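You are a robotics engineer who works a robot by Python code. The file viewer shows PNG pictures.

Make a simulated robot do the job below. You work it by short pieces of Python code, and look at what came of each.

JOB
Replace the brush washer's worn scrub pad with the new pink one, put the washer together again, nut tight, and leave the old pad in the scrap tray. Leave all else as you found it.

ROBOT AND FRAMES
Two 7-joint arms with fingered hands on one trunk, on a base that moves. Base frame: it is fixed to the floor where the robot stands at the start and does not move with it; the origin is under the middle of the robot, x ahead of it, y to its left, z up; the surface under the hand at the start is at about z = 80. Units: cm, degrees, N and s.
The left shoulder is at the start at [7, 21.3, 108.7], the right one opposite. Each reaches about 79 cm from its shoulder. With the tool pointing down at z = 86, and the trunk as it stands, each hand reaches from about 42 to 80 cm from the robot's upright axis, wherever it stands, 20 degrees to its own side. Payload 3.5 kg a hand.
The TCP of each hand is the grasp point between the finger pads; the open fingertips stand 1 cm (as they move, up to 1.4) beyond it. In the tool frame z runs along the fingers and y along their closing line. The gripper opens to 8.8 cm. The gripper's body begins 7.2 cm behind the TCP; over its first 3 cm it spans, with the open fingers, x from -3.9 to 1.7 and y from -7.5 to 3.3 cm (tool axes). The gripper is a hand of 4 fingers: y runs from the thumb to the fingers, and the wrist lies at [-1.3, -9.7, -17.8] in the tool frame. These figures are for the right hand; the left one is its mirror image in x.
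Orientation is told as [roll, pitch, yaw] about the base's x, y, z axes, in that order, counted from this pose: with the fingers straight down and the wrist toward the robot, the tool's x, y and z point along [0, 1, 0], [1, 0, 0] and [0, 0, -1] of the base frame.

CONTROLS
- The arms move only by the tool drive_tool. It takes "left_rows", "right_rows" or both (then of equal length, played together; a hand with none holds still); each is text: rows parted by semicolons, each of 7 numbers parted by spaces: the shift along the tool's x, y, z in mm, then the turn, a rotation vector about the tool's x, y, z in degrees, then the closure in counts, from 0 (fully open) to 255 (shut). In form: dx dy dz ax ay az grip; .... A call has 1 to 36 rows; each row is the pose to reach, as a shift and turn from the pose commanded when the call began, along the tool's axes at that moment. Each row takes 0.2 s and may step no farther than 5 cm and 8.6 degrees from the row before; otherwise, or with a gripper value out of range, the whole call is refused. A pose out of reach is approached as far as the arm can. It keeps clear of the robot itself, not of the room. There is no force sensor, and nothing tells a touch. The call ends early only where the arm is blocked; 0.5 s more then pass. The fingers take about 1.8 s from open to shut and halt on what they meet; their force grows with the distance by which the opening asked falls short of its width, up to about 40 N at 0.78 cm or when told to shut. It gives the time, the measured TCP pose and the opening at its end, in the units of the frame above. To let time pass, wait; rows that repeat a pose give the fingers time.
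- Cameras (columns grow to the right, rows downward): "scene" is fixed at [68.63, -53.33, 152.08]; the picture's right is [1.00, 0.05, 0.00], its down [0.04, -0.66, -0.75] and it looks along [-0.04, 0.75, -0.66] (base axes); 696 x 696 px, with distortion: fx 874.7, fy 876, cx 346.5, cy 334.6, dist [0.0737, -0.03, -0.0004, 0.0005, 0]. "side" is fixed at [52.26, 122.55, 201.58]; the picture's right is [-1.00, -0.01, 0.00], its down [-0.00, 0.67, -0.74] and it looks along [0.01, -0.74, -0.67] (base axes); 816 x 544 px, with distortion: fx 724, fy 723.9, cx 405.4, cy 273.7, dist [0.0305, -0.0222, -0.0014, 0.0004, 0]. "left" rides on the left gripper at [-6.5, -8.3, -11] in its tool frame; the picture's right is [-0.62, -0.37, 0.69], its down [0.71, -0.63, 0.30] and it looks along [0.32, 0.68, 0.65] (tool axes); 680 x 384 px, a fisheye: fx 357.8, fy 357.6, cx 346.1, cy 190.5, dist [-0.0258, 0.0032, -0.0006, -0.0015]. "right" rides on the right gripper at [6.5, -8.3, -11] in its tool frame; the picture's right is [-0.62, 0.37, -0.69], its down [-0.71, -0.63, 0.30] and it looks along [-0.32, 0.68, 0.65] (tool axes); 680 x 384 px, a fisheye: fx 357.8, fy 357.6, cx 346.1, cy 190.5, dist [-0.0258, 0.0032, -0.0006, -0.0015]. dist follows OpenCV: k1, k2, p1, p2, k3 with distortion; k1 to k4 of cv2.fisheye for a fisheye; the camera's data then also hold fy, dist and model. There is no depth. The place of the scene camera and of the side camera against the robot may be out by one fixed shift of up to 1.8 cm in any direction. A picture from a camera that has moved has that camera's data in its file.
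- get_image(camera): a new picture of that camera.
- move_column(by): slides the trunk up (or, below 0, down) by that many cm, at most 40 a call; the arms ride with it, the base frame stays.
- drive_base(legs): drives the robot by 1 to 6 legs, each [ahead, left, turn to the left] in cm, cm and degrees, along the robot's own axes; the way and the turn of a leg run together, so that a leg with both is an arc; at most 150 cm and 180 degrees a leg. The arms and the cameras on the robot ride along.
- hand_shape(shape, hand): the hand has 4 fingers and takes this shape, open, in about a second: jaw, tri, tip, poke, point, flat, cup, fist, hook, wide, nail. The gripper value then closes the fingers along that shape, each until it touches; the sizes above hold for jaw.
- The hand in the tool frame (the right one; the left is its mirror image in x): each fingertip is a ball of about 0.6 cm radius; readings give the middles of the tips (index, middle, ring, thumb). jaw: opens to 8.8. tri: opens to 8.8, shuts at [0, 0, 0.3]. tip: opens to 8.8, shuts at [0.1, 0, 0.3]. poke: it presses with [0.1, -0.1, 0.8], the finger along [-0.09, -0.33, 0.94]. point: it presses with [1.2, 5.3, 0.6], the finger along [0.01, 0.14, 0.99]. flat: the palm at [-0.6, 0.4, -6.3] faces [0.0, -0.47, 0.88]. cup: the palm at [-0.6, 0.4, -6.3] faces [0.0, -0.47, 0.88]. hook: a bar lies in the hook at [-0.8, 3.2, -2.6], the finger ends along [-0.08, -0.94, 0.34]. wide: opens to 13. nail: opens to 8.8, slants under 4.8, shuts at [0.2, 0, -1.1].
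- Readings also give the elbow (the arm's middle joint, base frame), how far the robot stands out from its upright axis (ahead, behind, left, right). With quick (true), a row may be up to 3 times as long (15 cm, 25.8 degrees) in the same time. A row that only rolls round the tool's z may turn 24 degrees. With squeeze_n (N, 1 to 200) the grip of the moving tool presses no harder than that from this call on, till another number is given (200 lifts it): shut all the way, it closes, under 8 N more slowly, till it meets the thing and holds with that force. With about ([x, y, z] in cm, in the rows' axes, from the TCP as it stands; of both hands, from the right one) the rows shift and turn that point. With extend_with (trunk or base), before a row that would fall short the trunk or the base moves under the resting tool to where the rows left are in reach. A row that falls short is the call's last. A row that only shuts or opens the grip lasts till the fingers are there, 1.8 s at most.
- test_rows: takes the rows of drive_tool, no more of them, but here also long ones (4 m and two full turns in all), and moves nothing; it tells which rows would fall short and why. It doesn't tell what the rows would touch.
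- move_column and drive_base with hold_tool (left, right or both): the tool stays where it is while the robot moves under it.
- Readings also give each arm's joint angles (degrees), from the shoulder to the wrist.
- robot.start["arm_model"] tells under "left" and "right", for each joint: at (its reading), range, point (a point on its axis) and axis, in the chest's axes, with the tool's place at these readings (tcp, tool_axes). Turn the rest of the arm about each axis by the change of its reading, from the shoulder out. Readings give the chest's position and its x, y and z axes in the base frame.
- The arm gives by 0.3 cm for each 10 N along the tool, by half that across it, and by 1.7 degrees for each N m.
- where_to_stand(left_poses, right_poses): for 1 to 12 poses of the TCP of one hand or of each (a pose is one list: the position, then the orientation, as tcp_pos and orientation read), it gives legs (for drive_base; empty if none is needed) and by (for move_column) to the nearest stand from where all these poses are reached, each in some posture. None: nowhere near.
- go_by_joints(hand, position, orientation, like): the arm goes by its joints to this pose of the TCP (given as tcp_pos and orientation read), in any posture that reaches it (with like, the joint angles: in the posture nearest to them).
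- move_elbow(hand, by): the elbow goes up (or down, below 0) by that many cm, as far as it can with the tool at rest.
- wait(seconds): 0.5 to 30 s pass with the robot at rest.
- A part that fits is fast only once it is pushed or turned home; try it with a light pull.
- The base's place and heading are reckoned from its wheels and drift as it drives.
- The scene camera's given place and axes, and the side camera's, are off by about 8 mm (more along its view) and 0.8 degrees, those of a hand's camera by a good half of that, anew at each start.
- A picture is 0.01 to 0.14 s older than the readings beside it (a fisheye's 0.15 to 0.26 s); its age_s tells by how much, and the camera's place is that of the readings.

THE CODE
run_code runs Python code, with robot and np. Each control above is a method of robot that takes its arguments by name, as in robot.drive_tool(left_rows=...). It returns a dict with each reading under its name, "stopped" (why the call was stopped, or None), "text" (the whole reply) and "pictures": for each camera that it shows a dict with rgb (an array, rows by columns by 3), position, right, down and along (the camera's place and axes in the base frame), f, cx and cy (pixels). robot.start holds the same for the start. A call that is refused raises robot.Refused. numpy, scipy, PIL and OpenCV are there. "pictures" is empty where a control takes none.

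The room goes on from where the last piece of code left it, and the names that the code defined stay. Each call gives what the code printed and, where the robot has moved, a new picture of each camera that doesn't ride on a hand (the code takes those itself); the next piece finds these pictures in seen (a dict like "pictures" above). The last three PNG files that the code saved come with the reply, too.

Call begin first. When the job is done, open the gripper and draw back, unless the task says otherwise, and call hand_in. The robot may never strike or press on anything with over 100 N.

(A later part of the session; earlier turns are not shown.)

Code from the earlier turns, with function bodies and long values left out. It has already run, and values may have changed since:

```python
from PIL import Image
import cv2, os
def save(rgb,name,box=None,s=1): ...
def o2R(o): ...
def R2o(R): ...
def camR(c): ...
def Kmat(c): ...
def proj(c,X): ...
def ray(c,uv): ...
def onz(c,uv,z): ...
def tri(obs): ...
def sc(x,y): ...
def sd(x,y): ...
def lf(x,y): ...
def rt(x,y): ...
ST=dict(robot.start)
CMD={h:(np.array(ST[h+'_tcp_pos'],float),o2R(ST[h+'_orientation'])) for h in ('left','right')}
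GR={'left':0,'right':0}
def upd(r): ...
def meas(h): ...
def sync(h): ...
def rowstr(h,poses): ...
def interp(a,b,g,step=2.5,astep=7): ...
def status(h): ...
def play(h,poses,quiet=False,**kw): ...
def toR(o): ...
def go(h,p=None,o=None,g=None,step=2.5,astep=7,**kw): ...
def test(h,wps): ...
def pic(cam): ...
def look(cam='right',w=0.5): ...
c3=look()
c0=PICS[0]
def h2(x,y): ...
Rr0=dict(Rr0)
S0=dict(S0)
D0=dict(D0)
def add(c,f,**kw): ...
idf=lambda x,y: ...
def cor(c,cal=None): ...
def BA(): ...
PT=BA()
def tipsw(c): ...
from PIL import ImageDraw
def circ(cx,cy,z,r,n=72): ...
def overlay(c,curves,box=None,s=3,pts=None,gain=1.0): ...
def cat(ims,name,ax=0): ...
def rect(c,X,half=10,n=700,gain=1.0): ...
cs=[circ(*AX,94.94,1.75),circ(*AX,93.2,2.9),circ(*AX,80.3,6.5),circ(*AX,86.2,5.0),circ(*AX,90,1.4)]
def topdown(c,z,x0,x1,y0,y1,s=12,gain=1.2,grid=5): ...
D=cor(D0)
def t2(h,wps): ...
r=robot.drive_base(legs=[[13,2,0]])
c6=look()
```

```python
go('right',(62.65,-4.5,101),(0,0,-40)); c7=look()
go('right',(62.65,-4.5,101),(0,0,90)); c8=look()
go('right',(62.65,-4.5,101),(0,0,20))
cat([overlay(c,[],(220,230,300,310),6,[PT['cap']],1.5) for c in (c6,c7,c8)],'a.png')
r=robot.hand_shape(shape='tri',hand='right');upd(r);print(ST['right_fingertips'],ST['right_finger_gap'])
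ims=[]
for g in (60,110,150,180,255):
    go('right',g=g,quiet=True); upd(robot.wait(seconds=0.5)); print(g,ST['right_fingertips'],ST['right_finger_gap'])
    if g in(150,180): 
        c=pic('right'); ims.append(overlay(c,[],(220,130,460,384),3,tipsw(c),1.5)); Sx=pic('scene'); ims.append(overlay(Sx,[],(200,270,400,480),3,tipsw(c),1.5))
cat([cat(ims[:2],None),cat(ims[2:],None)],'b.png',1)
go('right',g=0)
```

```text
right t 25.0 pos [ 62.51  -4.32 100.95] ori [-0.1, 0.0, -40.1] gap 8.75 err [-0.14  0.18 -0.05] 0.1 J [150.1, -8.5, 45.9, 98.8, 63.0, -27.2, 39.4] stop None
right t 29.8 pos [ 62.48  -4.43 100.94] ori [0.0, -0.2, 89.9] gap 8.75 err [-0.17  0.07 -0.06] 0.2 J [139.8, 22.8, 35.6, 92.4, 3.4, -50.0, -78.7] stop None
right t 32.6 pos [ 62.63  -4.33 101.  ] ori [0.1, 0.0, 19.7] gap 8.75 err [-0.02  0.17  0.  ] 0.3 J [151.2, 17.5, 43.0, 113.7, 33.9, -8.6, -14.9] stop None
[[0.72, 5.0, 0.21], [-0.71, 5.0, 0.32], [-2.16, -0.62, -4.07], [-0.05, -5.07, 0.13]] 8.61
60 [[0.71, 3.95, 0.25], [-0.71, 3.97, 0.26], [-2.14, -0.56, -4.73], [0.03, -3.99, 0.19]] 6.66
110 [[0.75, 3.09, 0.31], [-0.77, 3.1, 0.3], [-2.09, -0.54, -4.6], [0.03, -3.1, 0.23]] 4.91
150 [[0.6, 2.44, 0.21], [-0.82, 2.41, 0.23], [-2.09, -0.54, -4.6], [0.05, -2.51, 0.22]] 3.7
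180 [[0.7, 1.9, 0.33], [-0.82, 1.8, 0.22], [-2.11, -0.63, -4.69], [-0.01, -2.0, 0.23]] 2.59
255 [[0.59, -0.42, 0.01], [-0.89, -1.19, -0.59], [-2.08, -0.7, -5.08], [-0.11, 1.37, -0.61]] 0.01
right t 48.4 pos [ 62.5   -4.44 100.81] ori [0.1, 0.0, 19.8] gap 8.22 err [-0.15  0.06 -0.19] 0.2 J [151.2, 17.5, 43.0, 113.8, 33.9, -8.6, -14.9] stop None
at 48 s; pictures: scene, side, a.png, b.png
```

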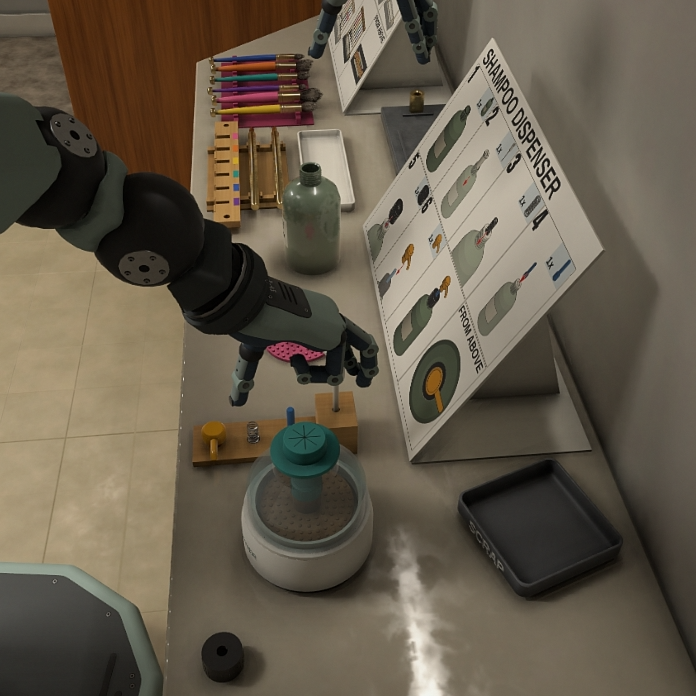

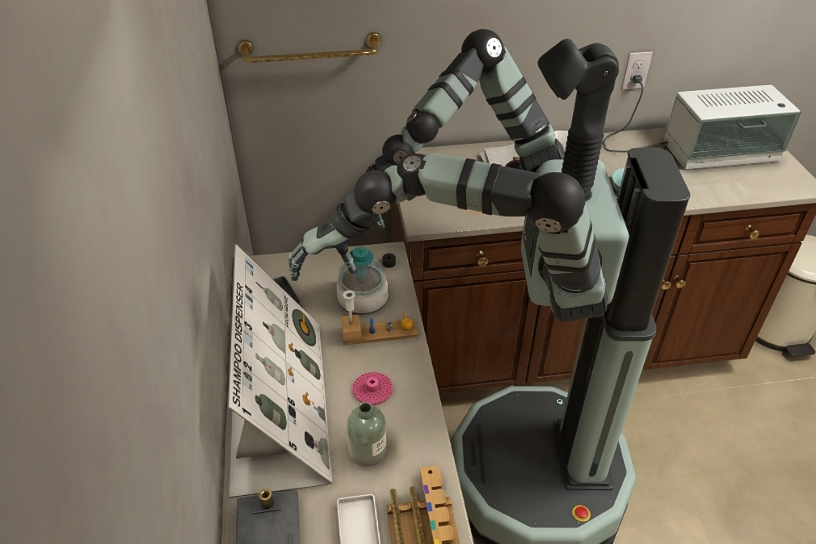

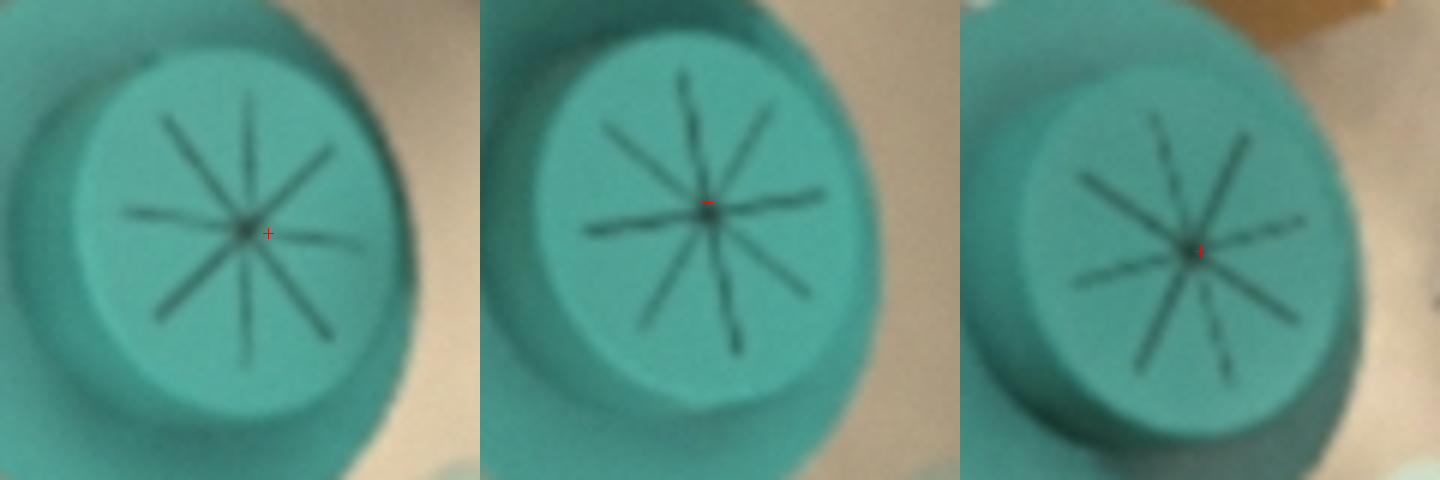

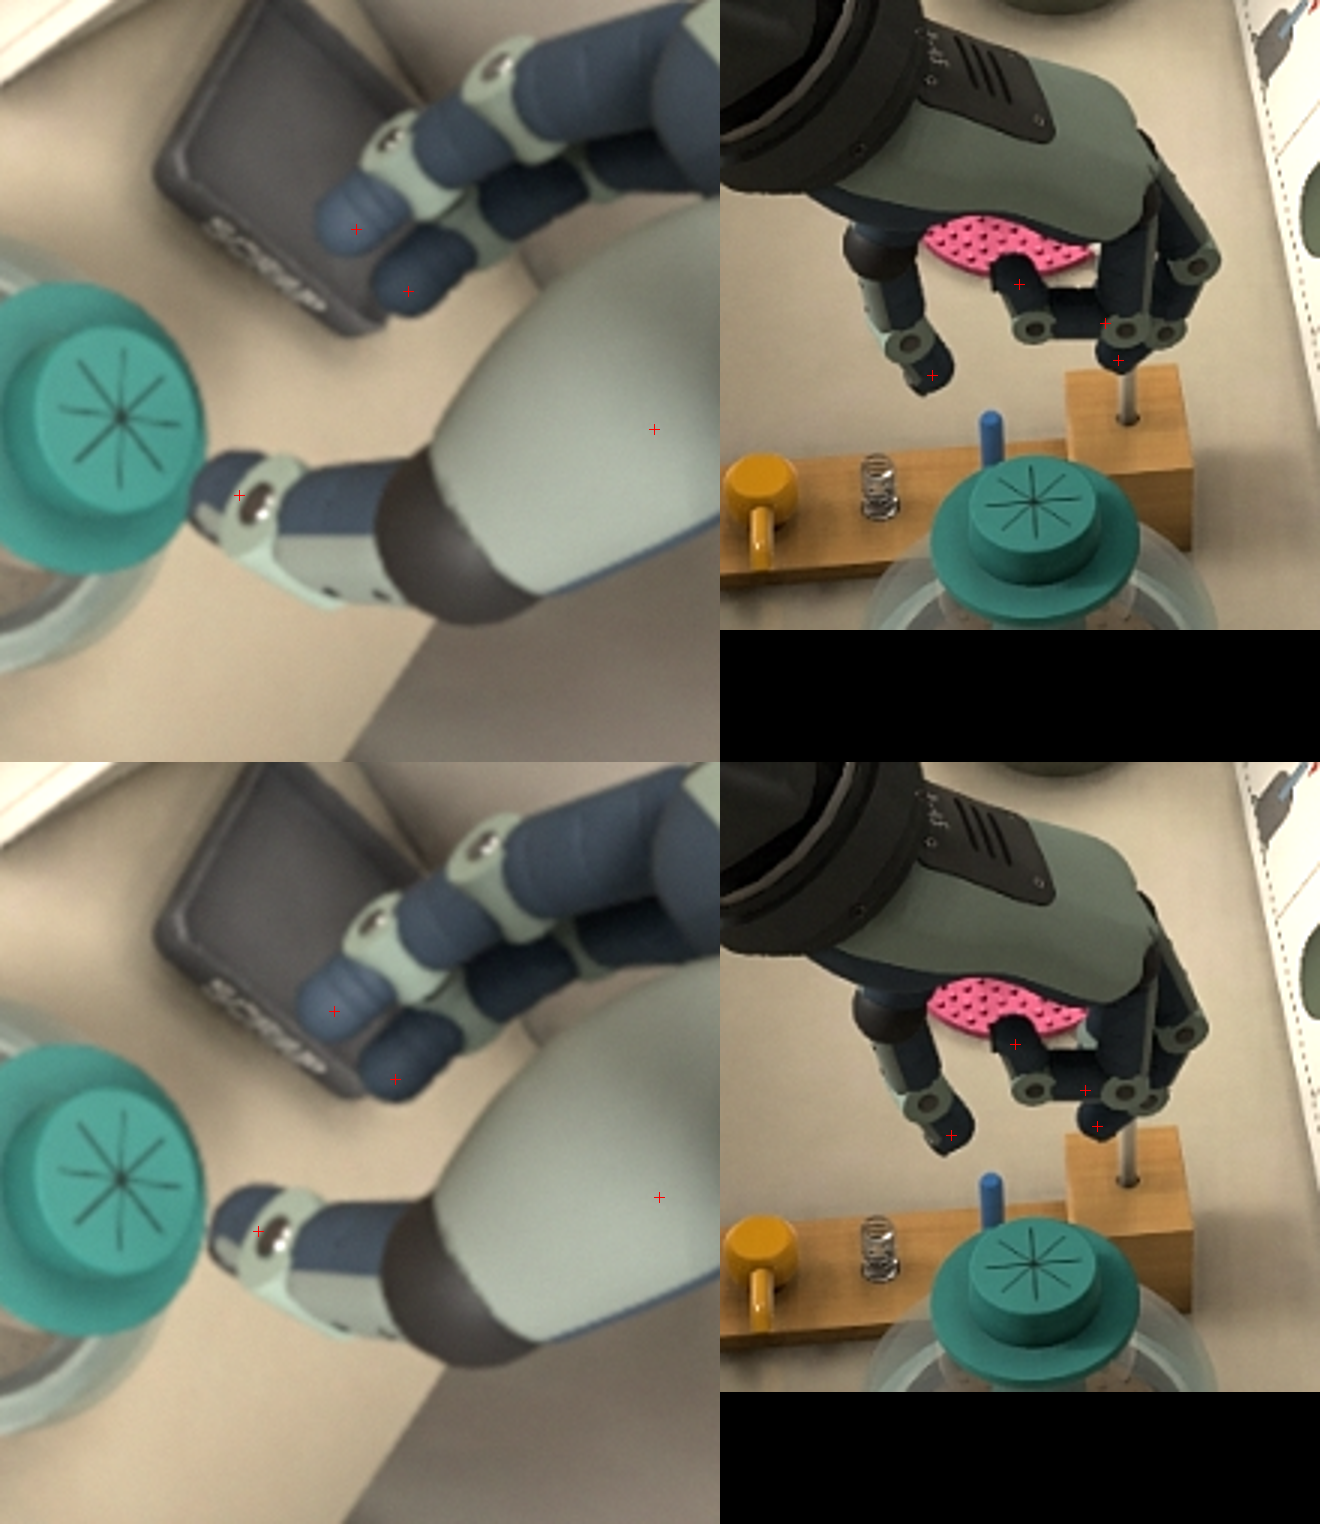

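```python
obs=[(cor(c6),(220+246/6-.5,230+230/6-.5)),(cor(c7),(220+228/6-.5,230+213/6-.5)),(cor(c8),(220+231/6-.5,230+252/6-.5))]
print(tri(obs),[onz(c,uv,94.95) for c,uv in obs])
CMD['right']=(CMD['right'][0]+np.array([-.13,.14,-.06]),CMD['right'][1])
AX=np.array([62.6,-4.48])
def G(w): return int(round(255*(1-w/8.75)))
go('right',(*AX,98),(0,0,20),g=G(5.6))
go('right',(*AX,94.65),step=1); c=look(); S=pic('scene')
def view(c,S,pts=None,sbox=(220,370,400,600),cbox=(170,130,430,384),name='a.png',curves=[],gain=1.4):
    cat([overlay(c,curves,cbox,3,pts,gain),overlay(S,curves,sbox,762/(sbox[3]-sbox[1]),pts,gain)],name)
view(c,S,tipsw(c))
```

```text
(array([62.61, -4.52, 94.82]), array([0.11, 0.08, 0.05])) [array([62.48, -4.39, 94.95]), array([62.58, -4.53, 94.95]), array([62.6 , -4.61, 94.95])]
right t 49.3 pos [62.5  -4.5  97.78] ori [0.1, 0.0, 19.8] gap 5.94 err [-0.1  -0.02 -0.22] 0.2 J [147.8, 17.0, 41.6, 115.6, 32.4, -3.3, -14.7] stop None
right t 50.5 pos [62.44 -4.44 94.59] ori [0.1, 0.0, 19.7] gap 5.71 err [-0.16  0.04 -0.06] 0.3 J [143.9, 16.1, 40.1, 117.1, 30.9, 2.3, -14.4] stop None
at 51 s; pictures: scene, side, a.png
```

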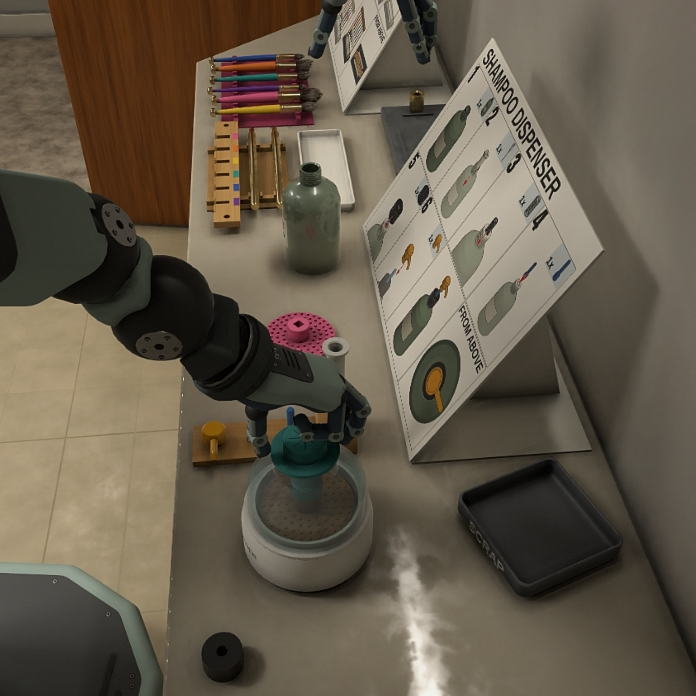

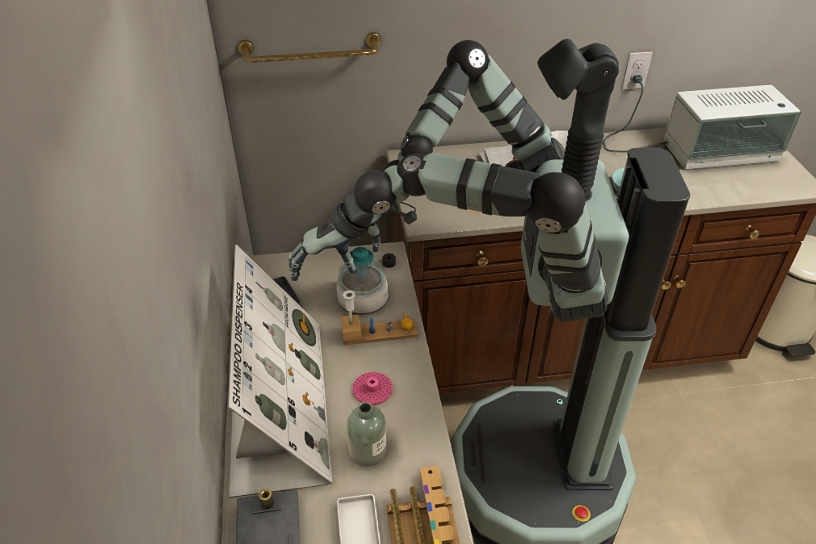

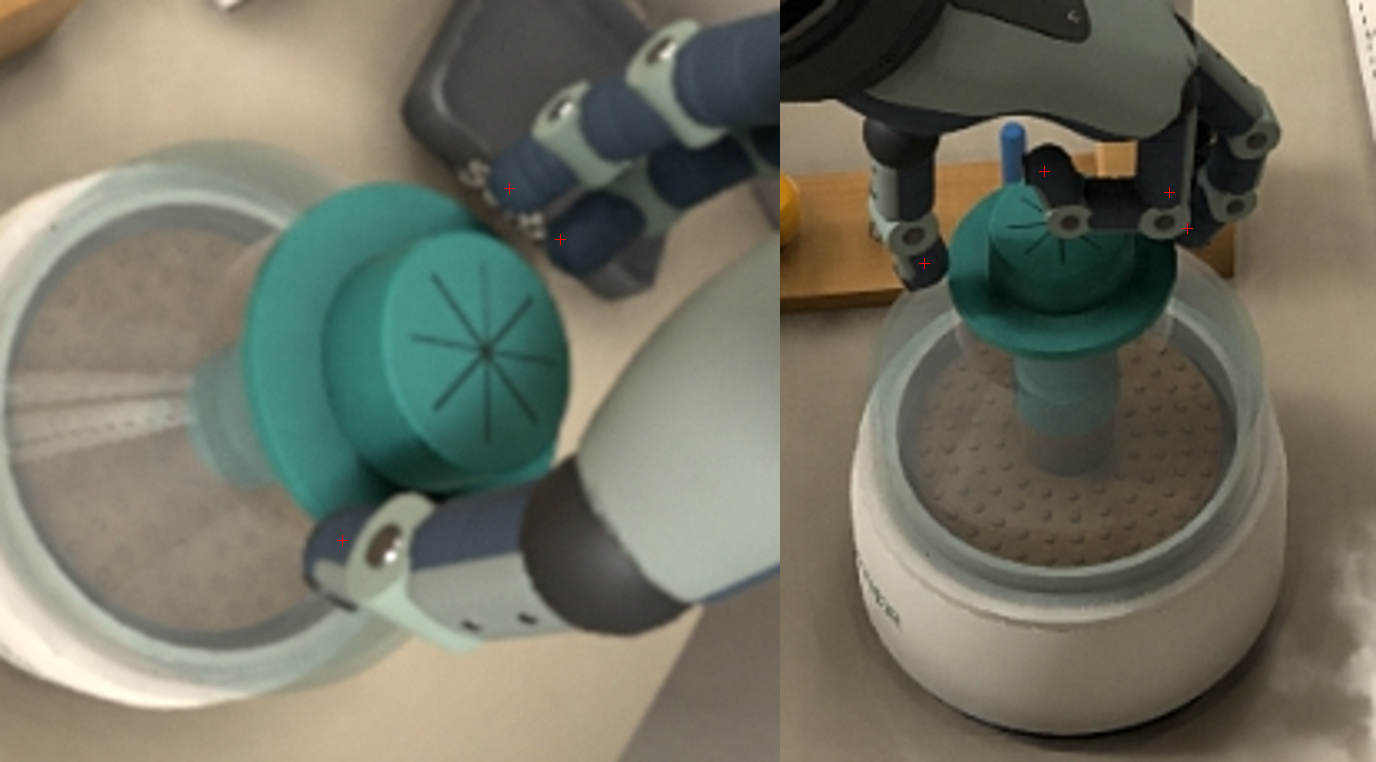

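```python
CMD['right']=(CMD['right'][0]+np.array([-.12,.02,-.1]),CMD['right'][1])
go('right',(*AX,94.6))
go('right',g=255,squeeze_n=12); upd(robot.wait(seconds=0.5)); print(ST['right_fingertips'],ST['right_finger_gap'])
c=pic('right'); S=pic('scene'); view(c,S,tipsw(c))
go('right',(*AX,96.1),step=0.4); c=look(); S=pic('scene'); view(c,S,tipsw(c),name='b.png');print(ST['right_fingertips'],ST['right_finger_gap'])
```

```text
right t 51.6 pos [62.65 -4.5  94.61] ori [0.1, 0.1, 19.8] gap 5.71 err [ 0.05 -0.02  0.01] 0.2 J [143.9, 16.2, 40.0, 116.7, 30.8, 2.0, -14.8] stop None
right t 53.5 pos [62.66 -4.51 94.61] ori [0.1, 0.0, 19.8] gap 2.96 err [ 0.06 -0.03  0.01] 0.2 J [143.9, 16.2, 40.0, 116.7, 30.8, 2.0, -14.8] stop None
[[0.78, 1.95, 0.26], [-0.72, 1.85, 0.35], [-2.14, -0.58, -5.28], [-0.03, -2.28, 0.28]] 2.9
right t 55.3 pos [62.7  -4.67 96.23] ori [0.1, 0.0, 19.8] gap 2.9 err [ 0.1  -0.19  0.13] 0.2 J [145.8, 16.5, 40.5, 116.1, 31.4, -0.6, -14.8] stop None
[[0.78, 1.95, 0.26], [-0.72, 1.85, 0.35], [-2.15, -0.38, -5.56], [-0.03, -2.28, 0.28]] 2.9
at 56 s; pictures: scene, side, a.png, b.png
```

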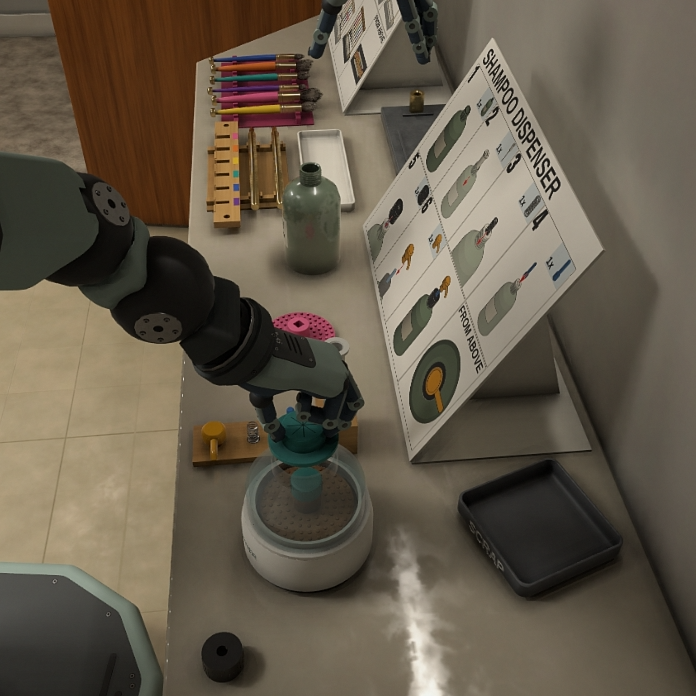

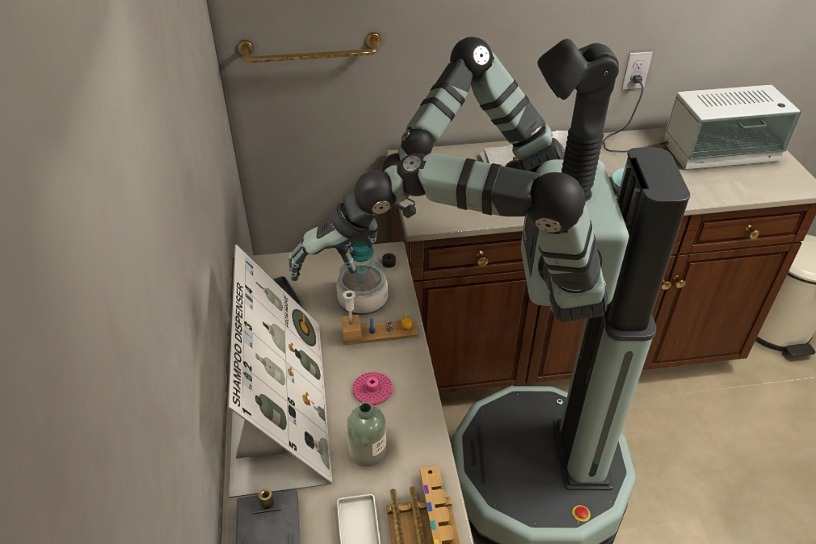

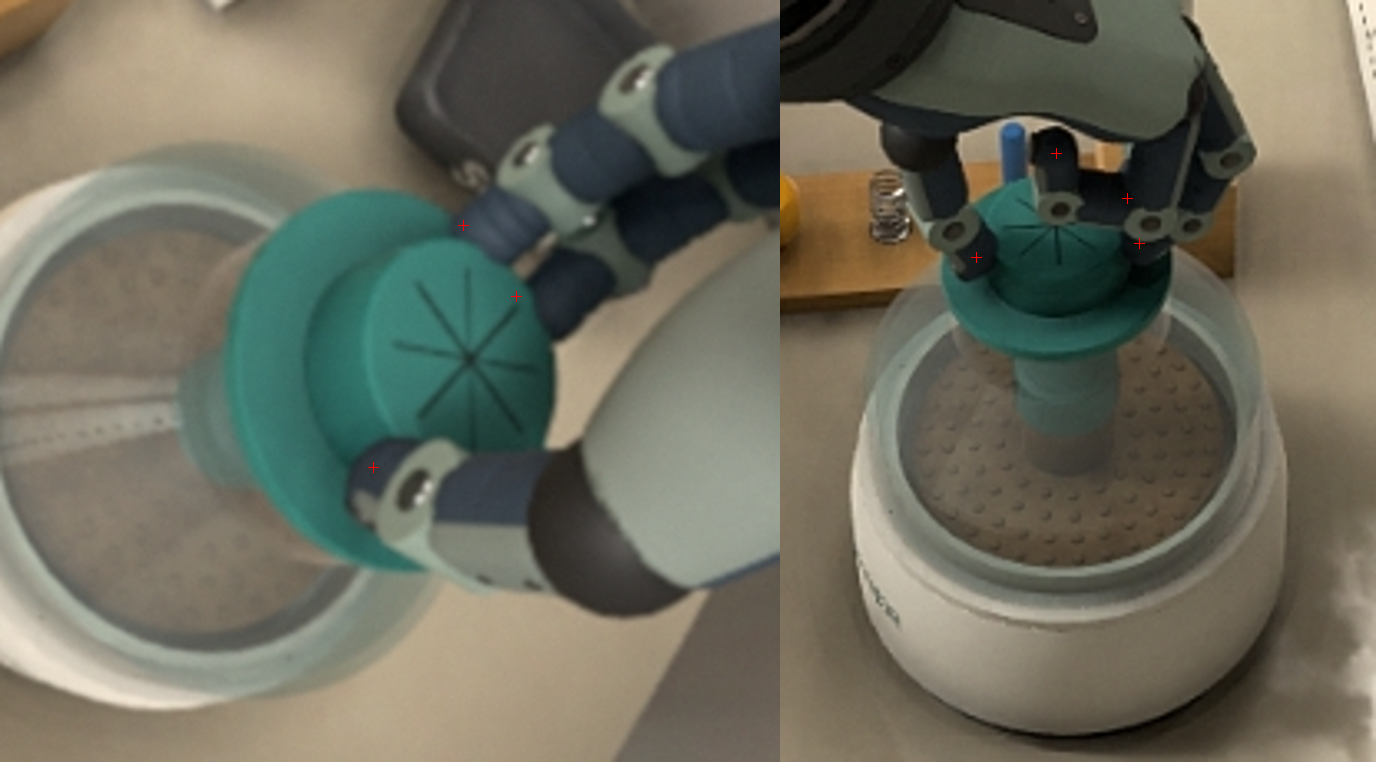

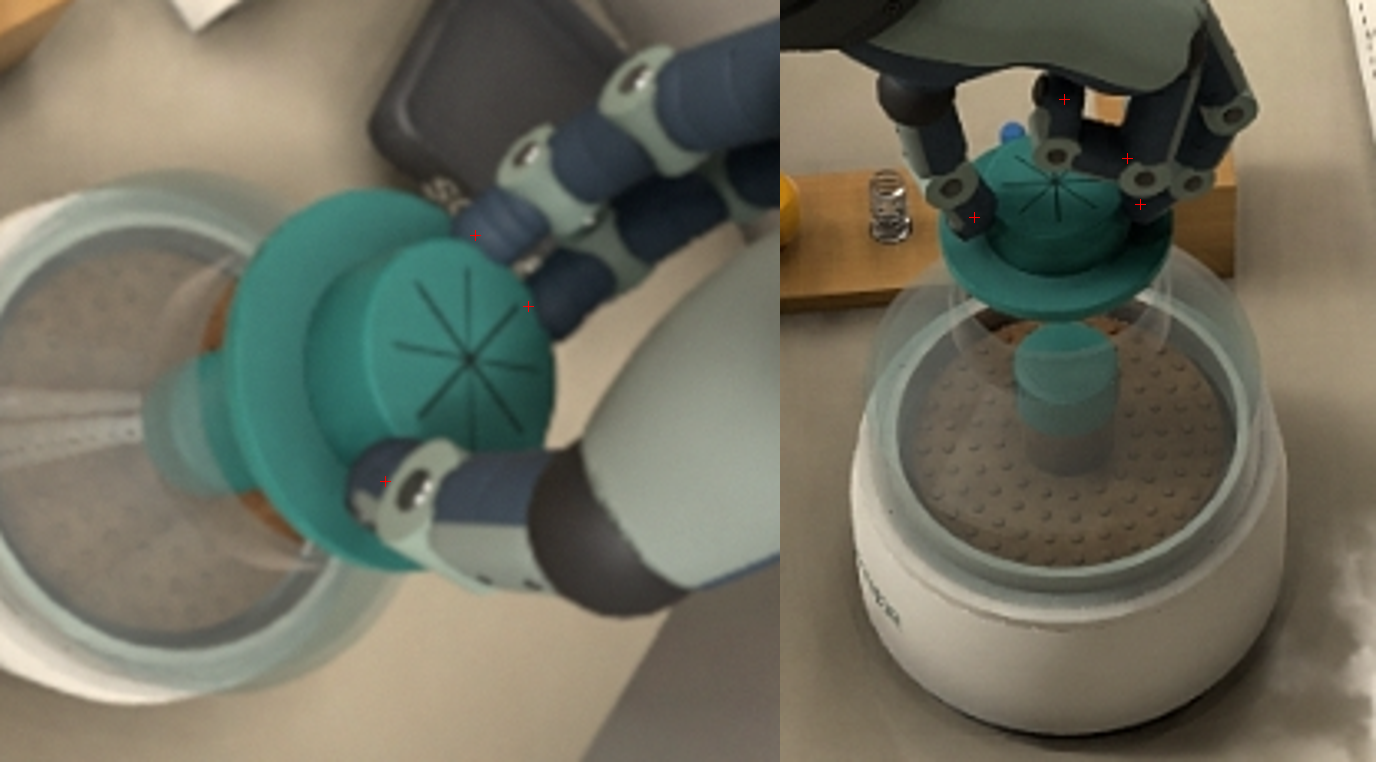

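```python
cap_grip_pic=c
go('right',(*AX,98.5),step=1)
CAPXY=np.array([64.7,-18.0])
go('right',(*CAPXY,98.5))
go('right',(*CAPXY,84),step=2.0)
go('right',(*CAPXY,82.9),step=0.5); c=look(); S=pic('scene'); Dd=pic('side')
view(c,S,tipsw(c),sbox=(220,520,420,696),curves=[circ(*CAPXY,80,2.5),circ(*CAPXY,80.65,2.5)])
```

```text
right t 56.7 pos [62.73 -4.63 98.61] ori [0.1, 0.0, 19.8] gap 2.9 err [ 0.13 -0.15  0.11] 0.2 J [148.8, 16.9, 41.4, 115.0, 32.2, -4.7, -14.8] stop None
right t 59.0 pos [ 64.7  -18.04  98.68] ori [0.1, 0.0, 19.8] gap 2.74 err [ 0.   -0.04  0.18] 0.2 J [153.2, 35.4, 27.5, 113.4, 29.6, -9.4, -37.2] stop None
right t 61.0 pos [ 64.8  -17.93  84.05] ori [0.1, 0.0, 19.7] gap 2.74 err [0.1  0.07 0.05] 0.3 J [131.3, 35.9, 24.6, 114.3, 18.2, 11.6, -43.0] stop None
right t 62.1 pos [ 64.81 -18.1   82.94] ori [0.1, 0.0, 19.8] gap 2.74 err [ 0.11 -0.1   0.04] 0.2 J [129.5, 35.7, 24.2, 113.7, 17.0, 12.6, -43.8] stop None
at 63 s; pictures: scene, side, a.png
```

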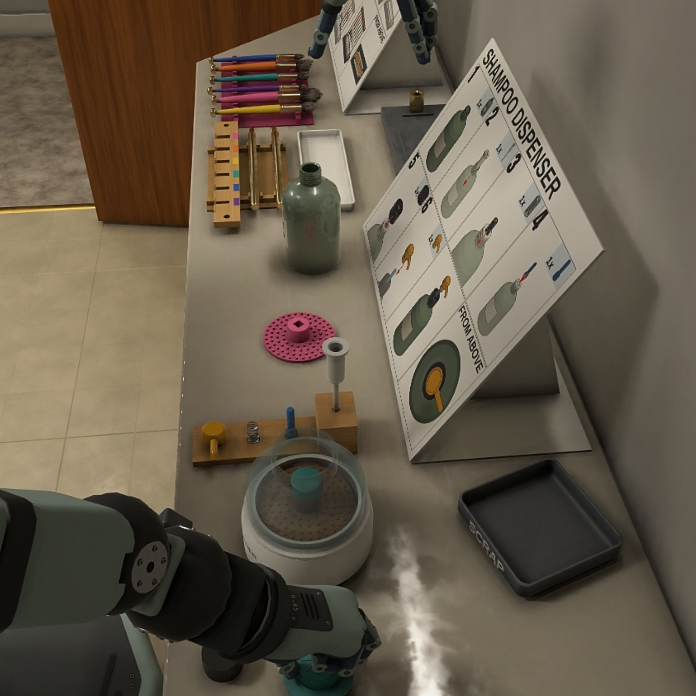

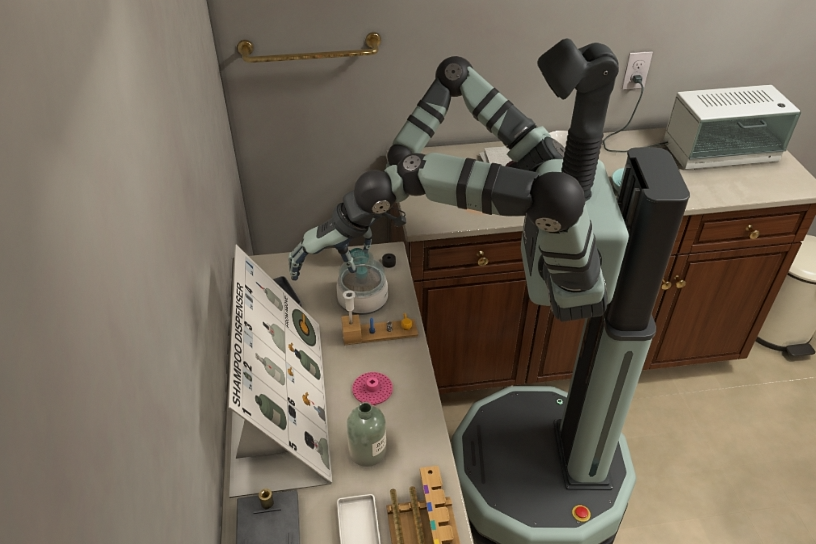

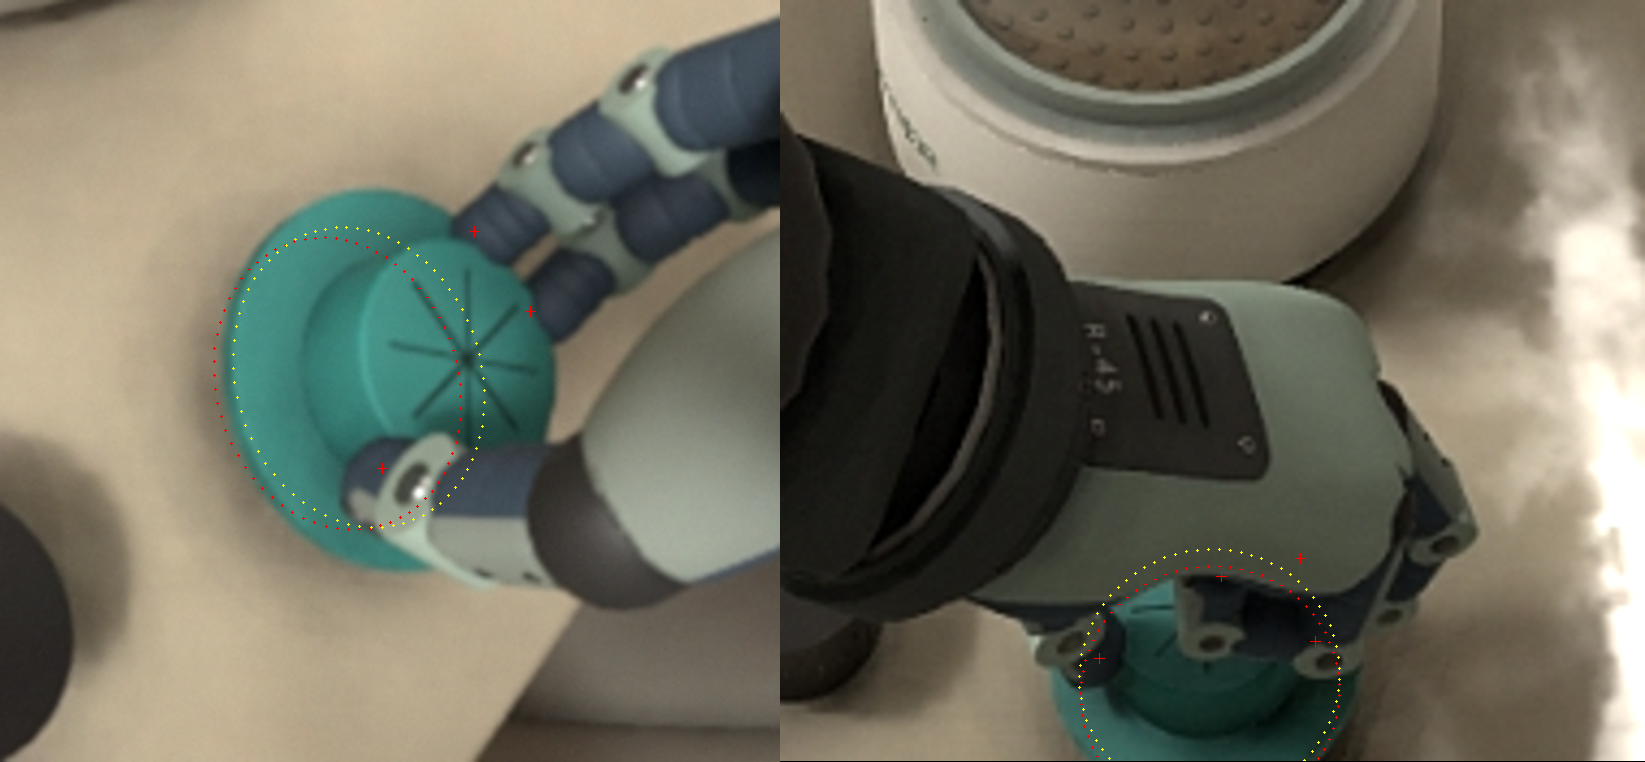

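```python
def gray(c): return cv2.GaussianBlur(cv2.cvtColor(np.asarray(c['rgb']).astype(np.uint8),cv2.COLOR_RGB2GRAY).astype(np.float32),(0,0),0.8)
def shift(ca,cb,box,m=12):
    A=gray(ca)[box[1]:box[3],box[0]:box[2]];B=gray(cb)[box[1]-m:box[3]+m,box[0]-m:box[2]+m]
    r=cv2.matchTemplate(B,A,cv2.TM_CCOEFF_NORMED); j,i=np.unravel_index(r.argmax(),r.shape)
    def sub(a,b,c_): return 0.5*(a-c_)/(a-2*b+c_)
    dx=sub(*r[j,i-1:i+2]) if 0<i<2*m else 0; dy=sub(*r[j-1:j+2,i]) if 0<j<2*m else 0
    return np.array([i+dx-m,j+dy-m,r.max()])
def descend(h,zs,box,thr=1.0,xy=None):
    ref=pic(h)
    for z in zs:
        p=CMD[h][0].copy();p[2]=z
        go(h,p,quiet=True); c=look(h,0.5); s=shift(ref,c,box)
        print('z %.2f'%z,'err',meas(h)[0]-p,'ori',ST[h+'_orientation'],'shift',s,'tipz',[t[2] for t in ST[h+'_fingertips']],'gap',ST[h+'_finger_gap'])
        if np.hypot(*s[:2])>thr or meas(h)[0][2]-z>0.3: print('contact');break
    return c
c=descend('right',[82.7,82.5,82.3,82.1,81.9],(298,220,345,270))
```

```text
z 82.70 err [0.07 0.   0.06] ori [0.1, 0.0, 19.8] shift [-0.    0.04  1.  ] tipz [0.26, 0.32, -5.56, 0.34] gap 2.74
z 82.50 err [0.14 0.04 0.1 ] ori [0.1, 0.0, 19.8] shift [ 0.3  -0.04  0.99] tipz [0.31, 0.32, -5.56, 0.34] gap 2.73
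z 82.30 err [0.16 0.05 0.26] ori [0.1, -0.1, 19.8] shift [ 1.01 -0.04  0.99] tipz [0.36, 0.33, -5.56, 0.34] gap 2.73
contact
at 66 s; pictures: scene, side
```

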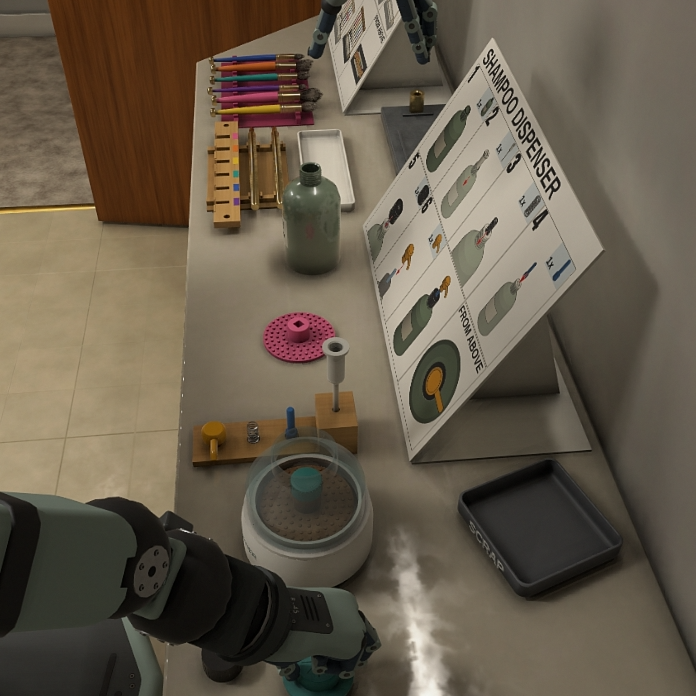

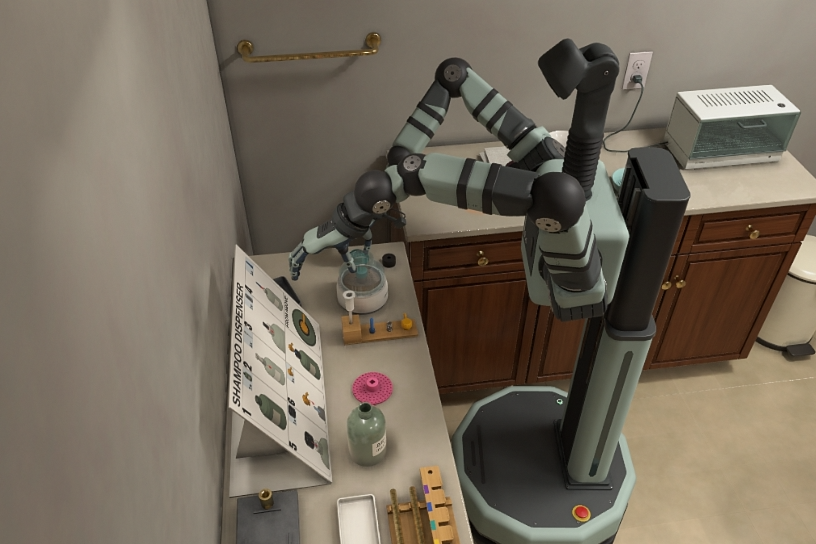

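```python
go('right',(*CAPXY,82.5),quiet=True)
go('right',g=G(5.4)); upd(robot.wait(seconds=0.5))
go('right',(*CAPXY,86),step=1)
go('right',(*CAPXY,100)); cc1=look()
go('right',(*AX,99),g=0); c9=look(); S=pic('scene')
cs2=[circ(*AX,93.2,2.75),circ(*AX,91.3,2.75),circ(*AX,88.8,5.35),circ(*AX,85.8,5.35),circ(*AX,89.9,1.4)]
view(c9,S,None,curves=cs2,cbox=(100,130,360,384),sbox=(220,410,400,696))
overlay(cc1,[circ(*CAPXY,81.2,3.0)],None,2).save('b.png')
```

```text
right t 67.4 pos [ 64.85 -18.12  82.74] ori [0.1, 0.0, 19.8] gap 5.61 err [ 0.15 -0.12  0.24] 0.2 J [128.6, 35.6, 24.1, 113.5, 16.5, 13.1, -44.0] stop None
right t 69.3 pos [ 64.71 -18.01  86.11] ori [0.1, 0.0, 19.8] gap 5.67 err [ 0.01 -0.01  0.11] 0.2 J [135.0, 35.9, 24.3, 115.1, 19.7, 9.1, -41.8] stop None
right t 71.0 pos [ 64.81 -18.23 100.29] ori [0.1, 0.0, 19.8] gap 5.67 err [ 0.11 -0.23  0.29] 0.2 J [155.1, 34.9, 27.7, 112.2, 30.2, -12.1, -37.0] stop None
right t 73.7 pos [62.72 -4.6  99.24] ori [0.1, 0.0, 19.8] gap 8.2 err [ 0.12 -0.12  0.24] 0.2 J [149.4, 17.2, 41.8, 114.5, 32.8, -5.8, -15.0] stop None
at 74 s; pictures: scene, side, a.png, b.png
```

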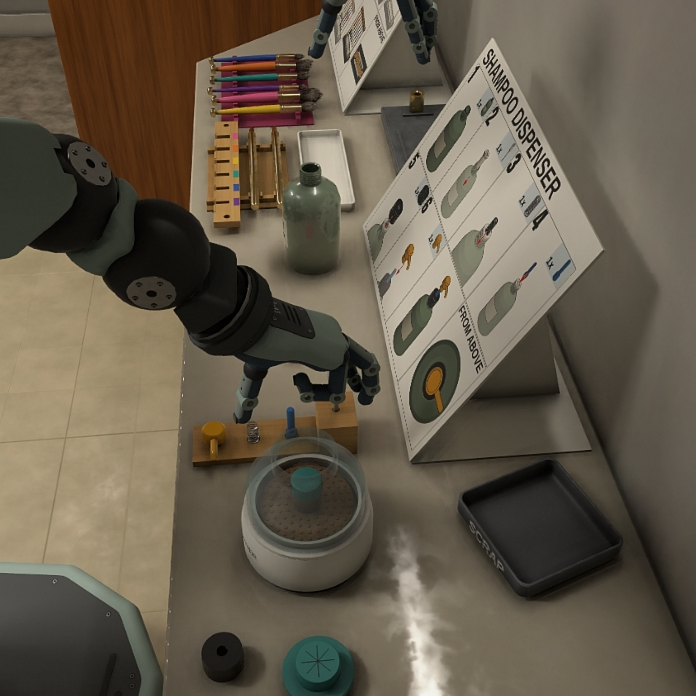

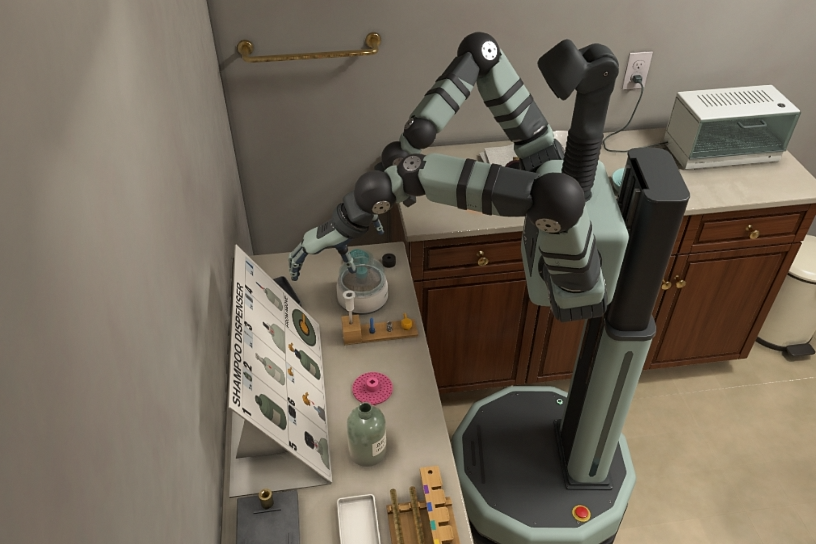

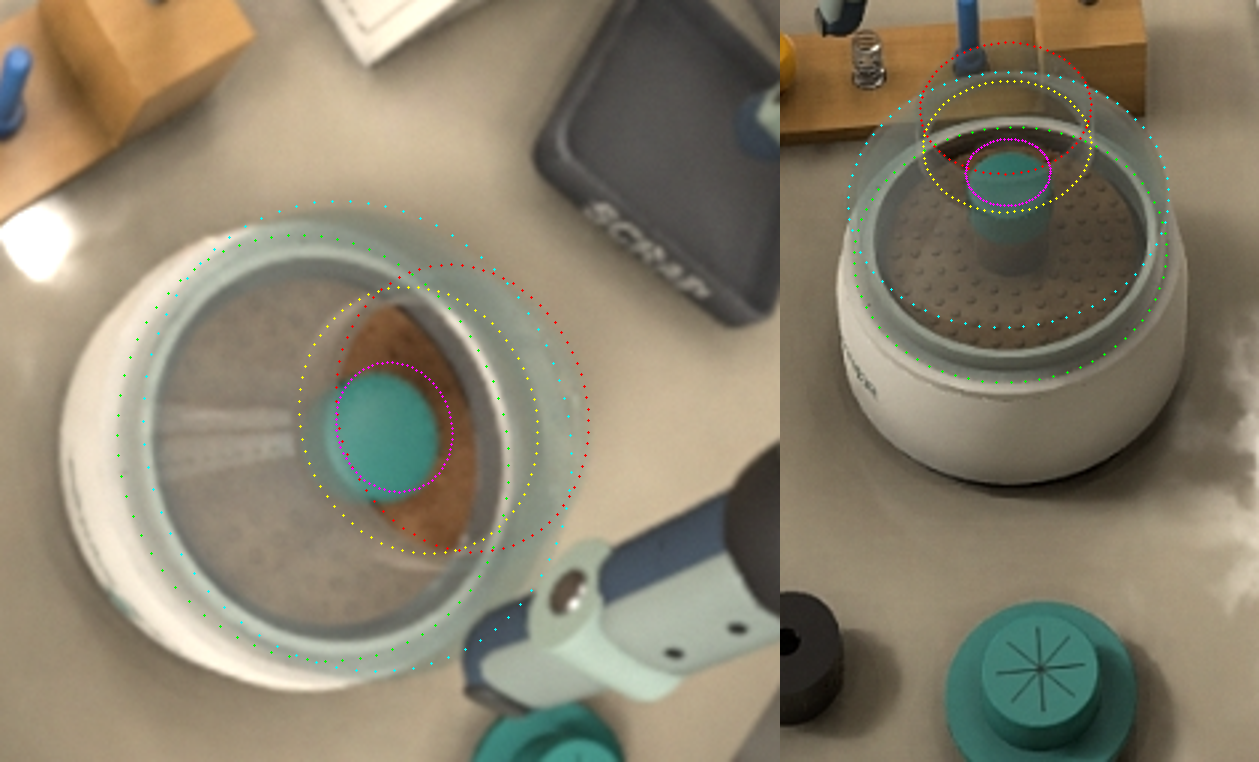

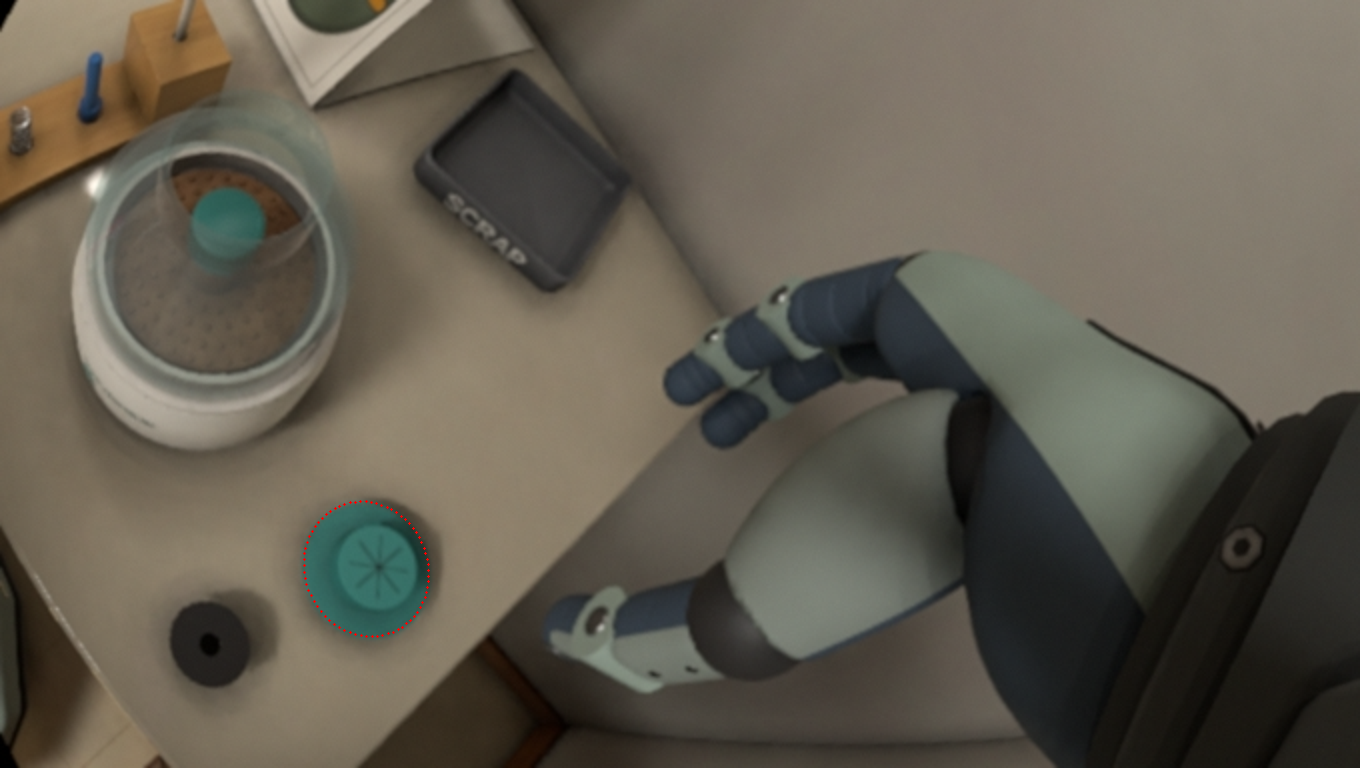

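```python
CMD['right']=(CMD['right'][0]+np.array([.09,-.06,.1]),CMD['right'][1])
CAPZ=82.5
go('right',(*AX,95),g=G(7.8))
go('right',(*AX,92.55),step=0.8); c=look(); S=pic('scene'); view(c,S,tipsw(c),curves=cs2[:2])
go('right',g=255,squeeze_n=12); upd(robot.wait(seconds=0.5)); print(ST['right_fingertips'],ST['right_finger_gap'])
c=pic('right'); S=pic('scene'); view(c,S,tipsw(c),name='b.png')
go('right',(*AX,93.2),step=0.2); c=look(); S=pic('scene'); view(c,S,tipsw(c),name='c.png');print(ST['right_fingertips'],ST['right_finger_gap'])
```

```text
right t 75.1 pos [62.54 -4.63 95.1 ] ori [0.1, 0.1, 19.8] gap 8.02 err [-0.06 -0.15  0.1 ] 0.2 J [144.7, 16.1, 40.2, 116.7, 30.9, 1.1, -14.5] stop None
right t 76.3 pos [62.58 -4.37 92.57] ori [0.1, 0.1, 19.7] gap 8.05 err [-0.02  0.11  0.02] 0.3 J [141.3, 15.1, 39.1, 117.1, 29.8, 5.3, -14.4] stop None
right t 78.7 pos [62.56 -4.37 92.6 ] ori [0.1, 0.0, 19.8] gap 6.01 err [-0.04  0.11  0.05] 0.2 J [141.3, 15.1, 39.1, 117.2, 29.8, 5.3, -14.4] stop None
[[0.78, 3.64, 0.5], [-0.73, 3.32, 0.28], [-2.12, -0.59, -5.3], [0.05, -3.11, 0.31]] 5.69
right t 80.5 pos [62.62 -4.41 93.09] ori [0.1, 0.0, 19.8] gap 5.71 err [ 0.02  0.07 -0.11] 0.2 J [142.1, 15.4, 39.2, 117.0, 29.9, 4.4, -14.5] stop None
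[[0.78, 3.64, 0.5], [-0.73, 3.32, 0.28], [-2.16, -0.43, -5.49], [0.05, -3.11, 0.31]] 5.71
at 81 s; pictures: scene, side, a.png, b.png, c.png
```

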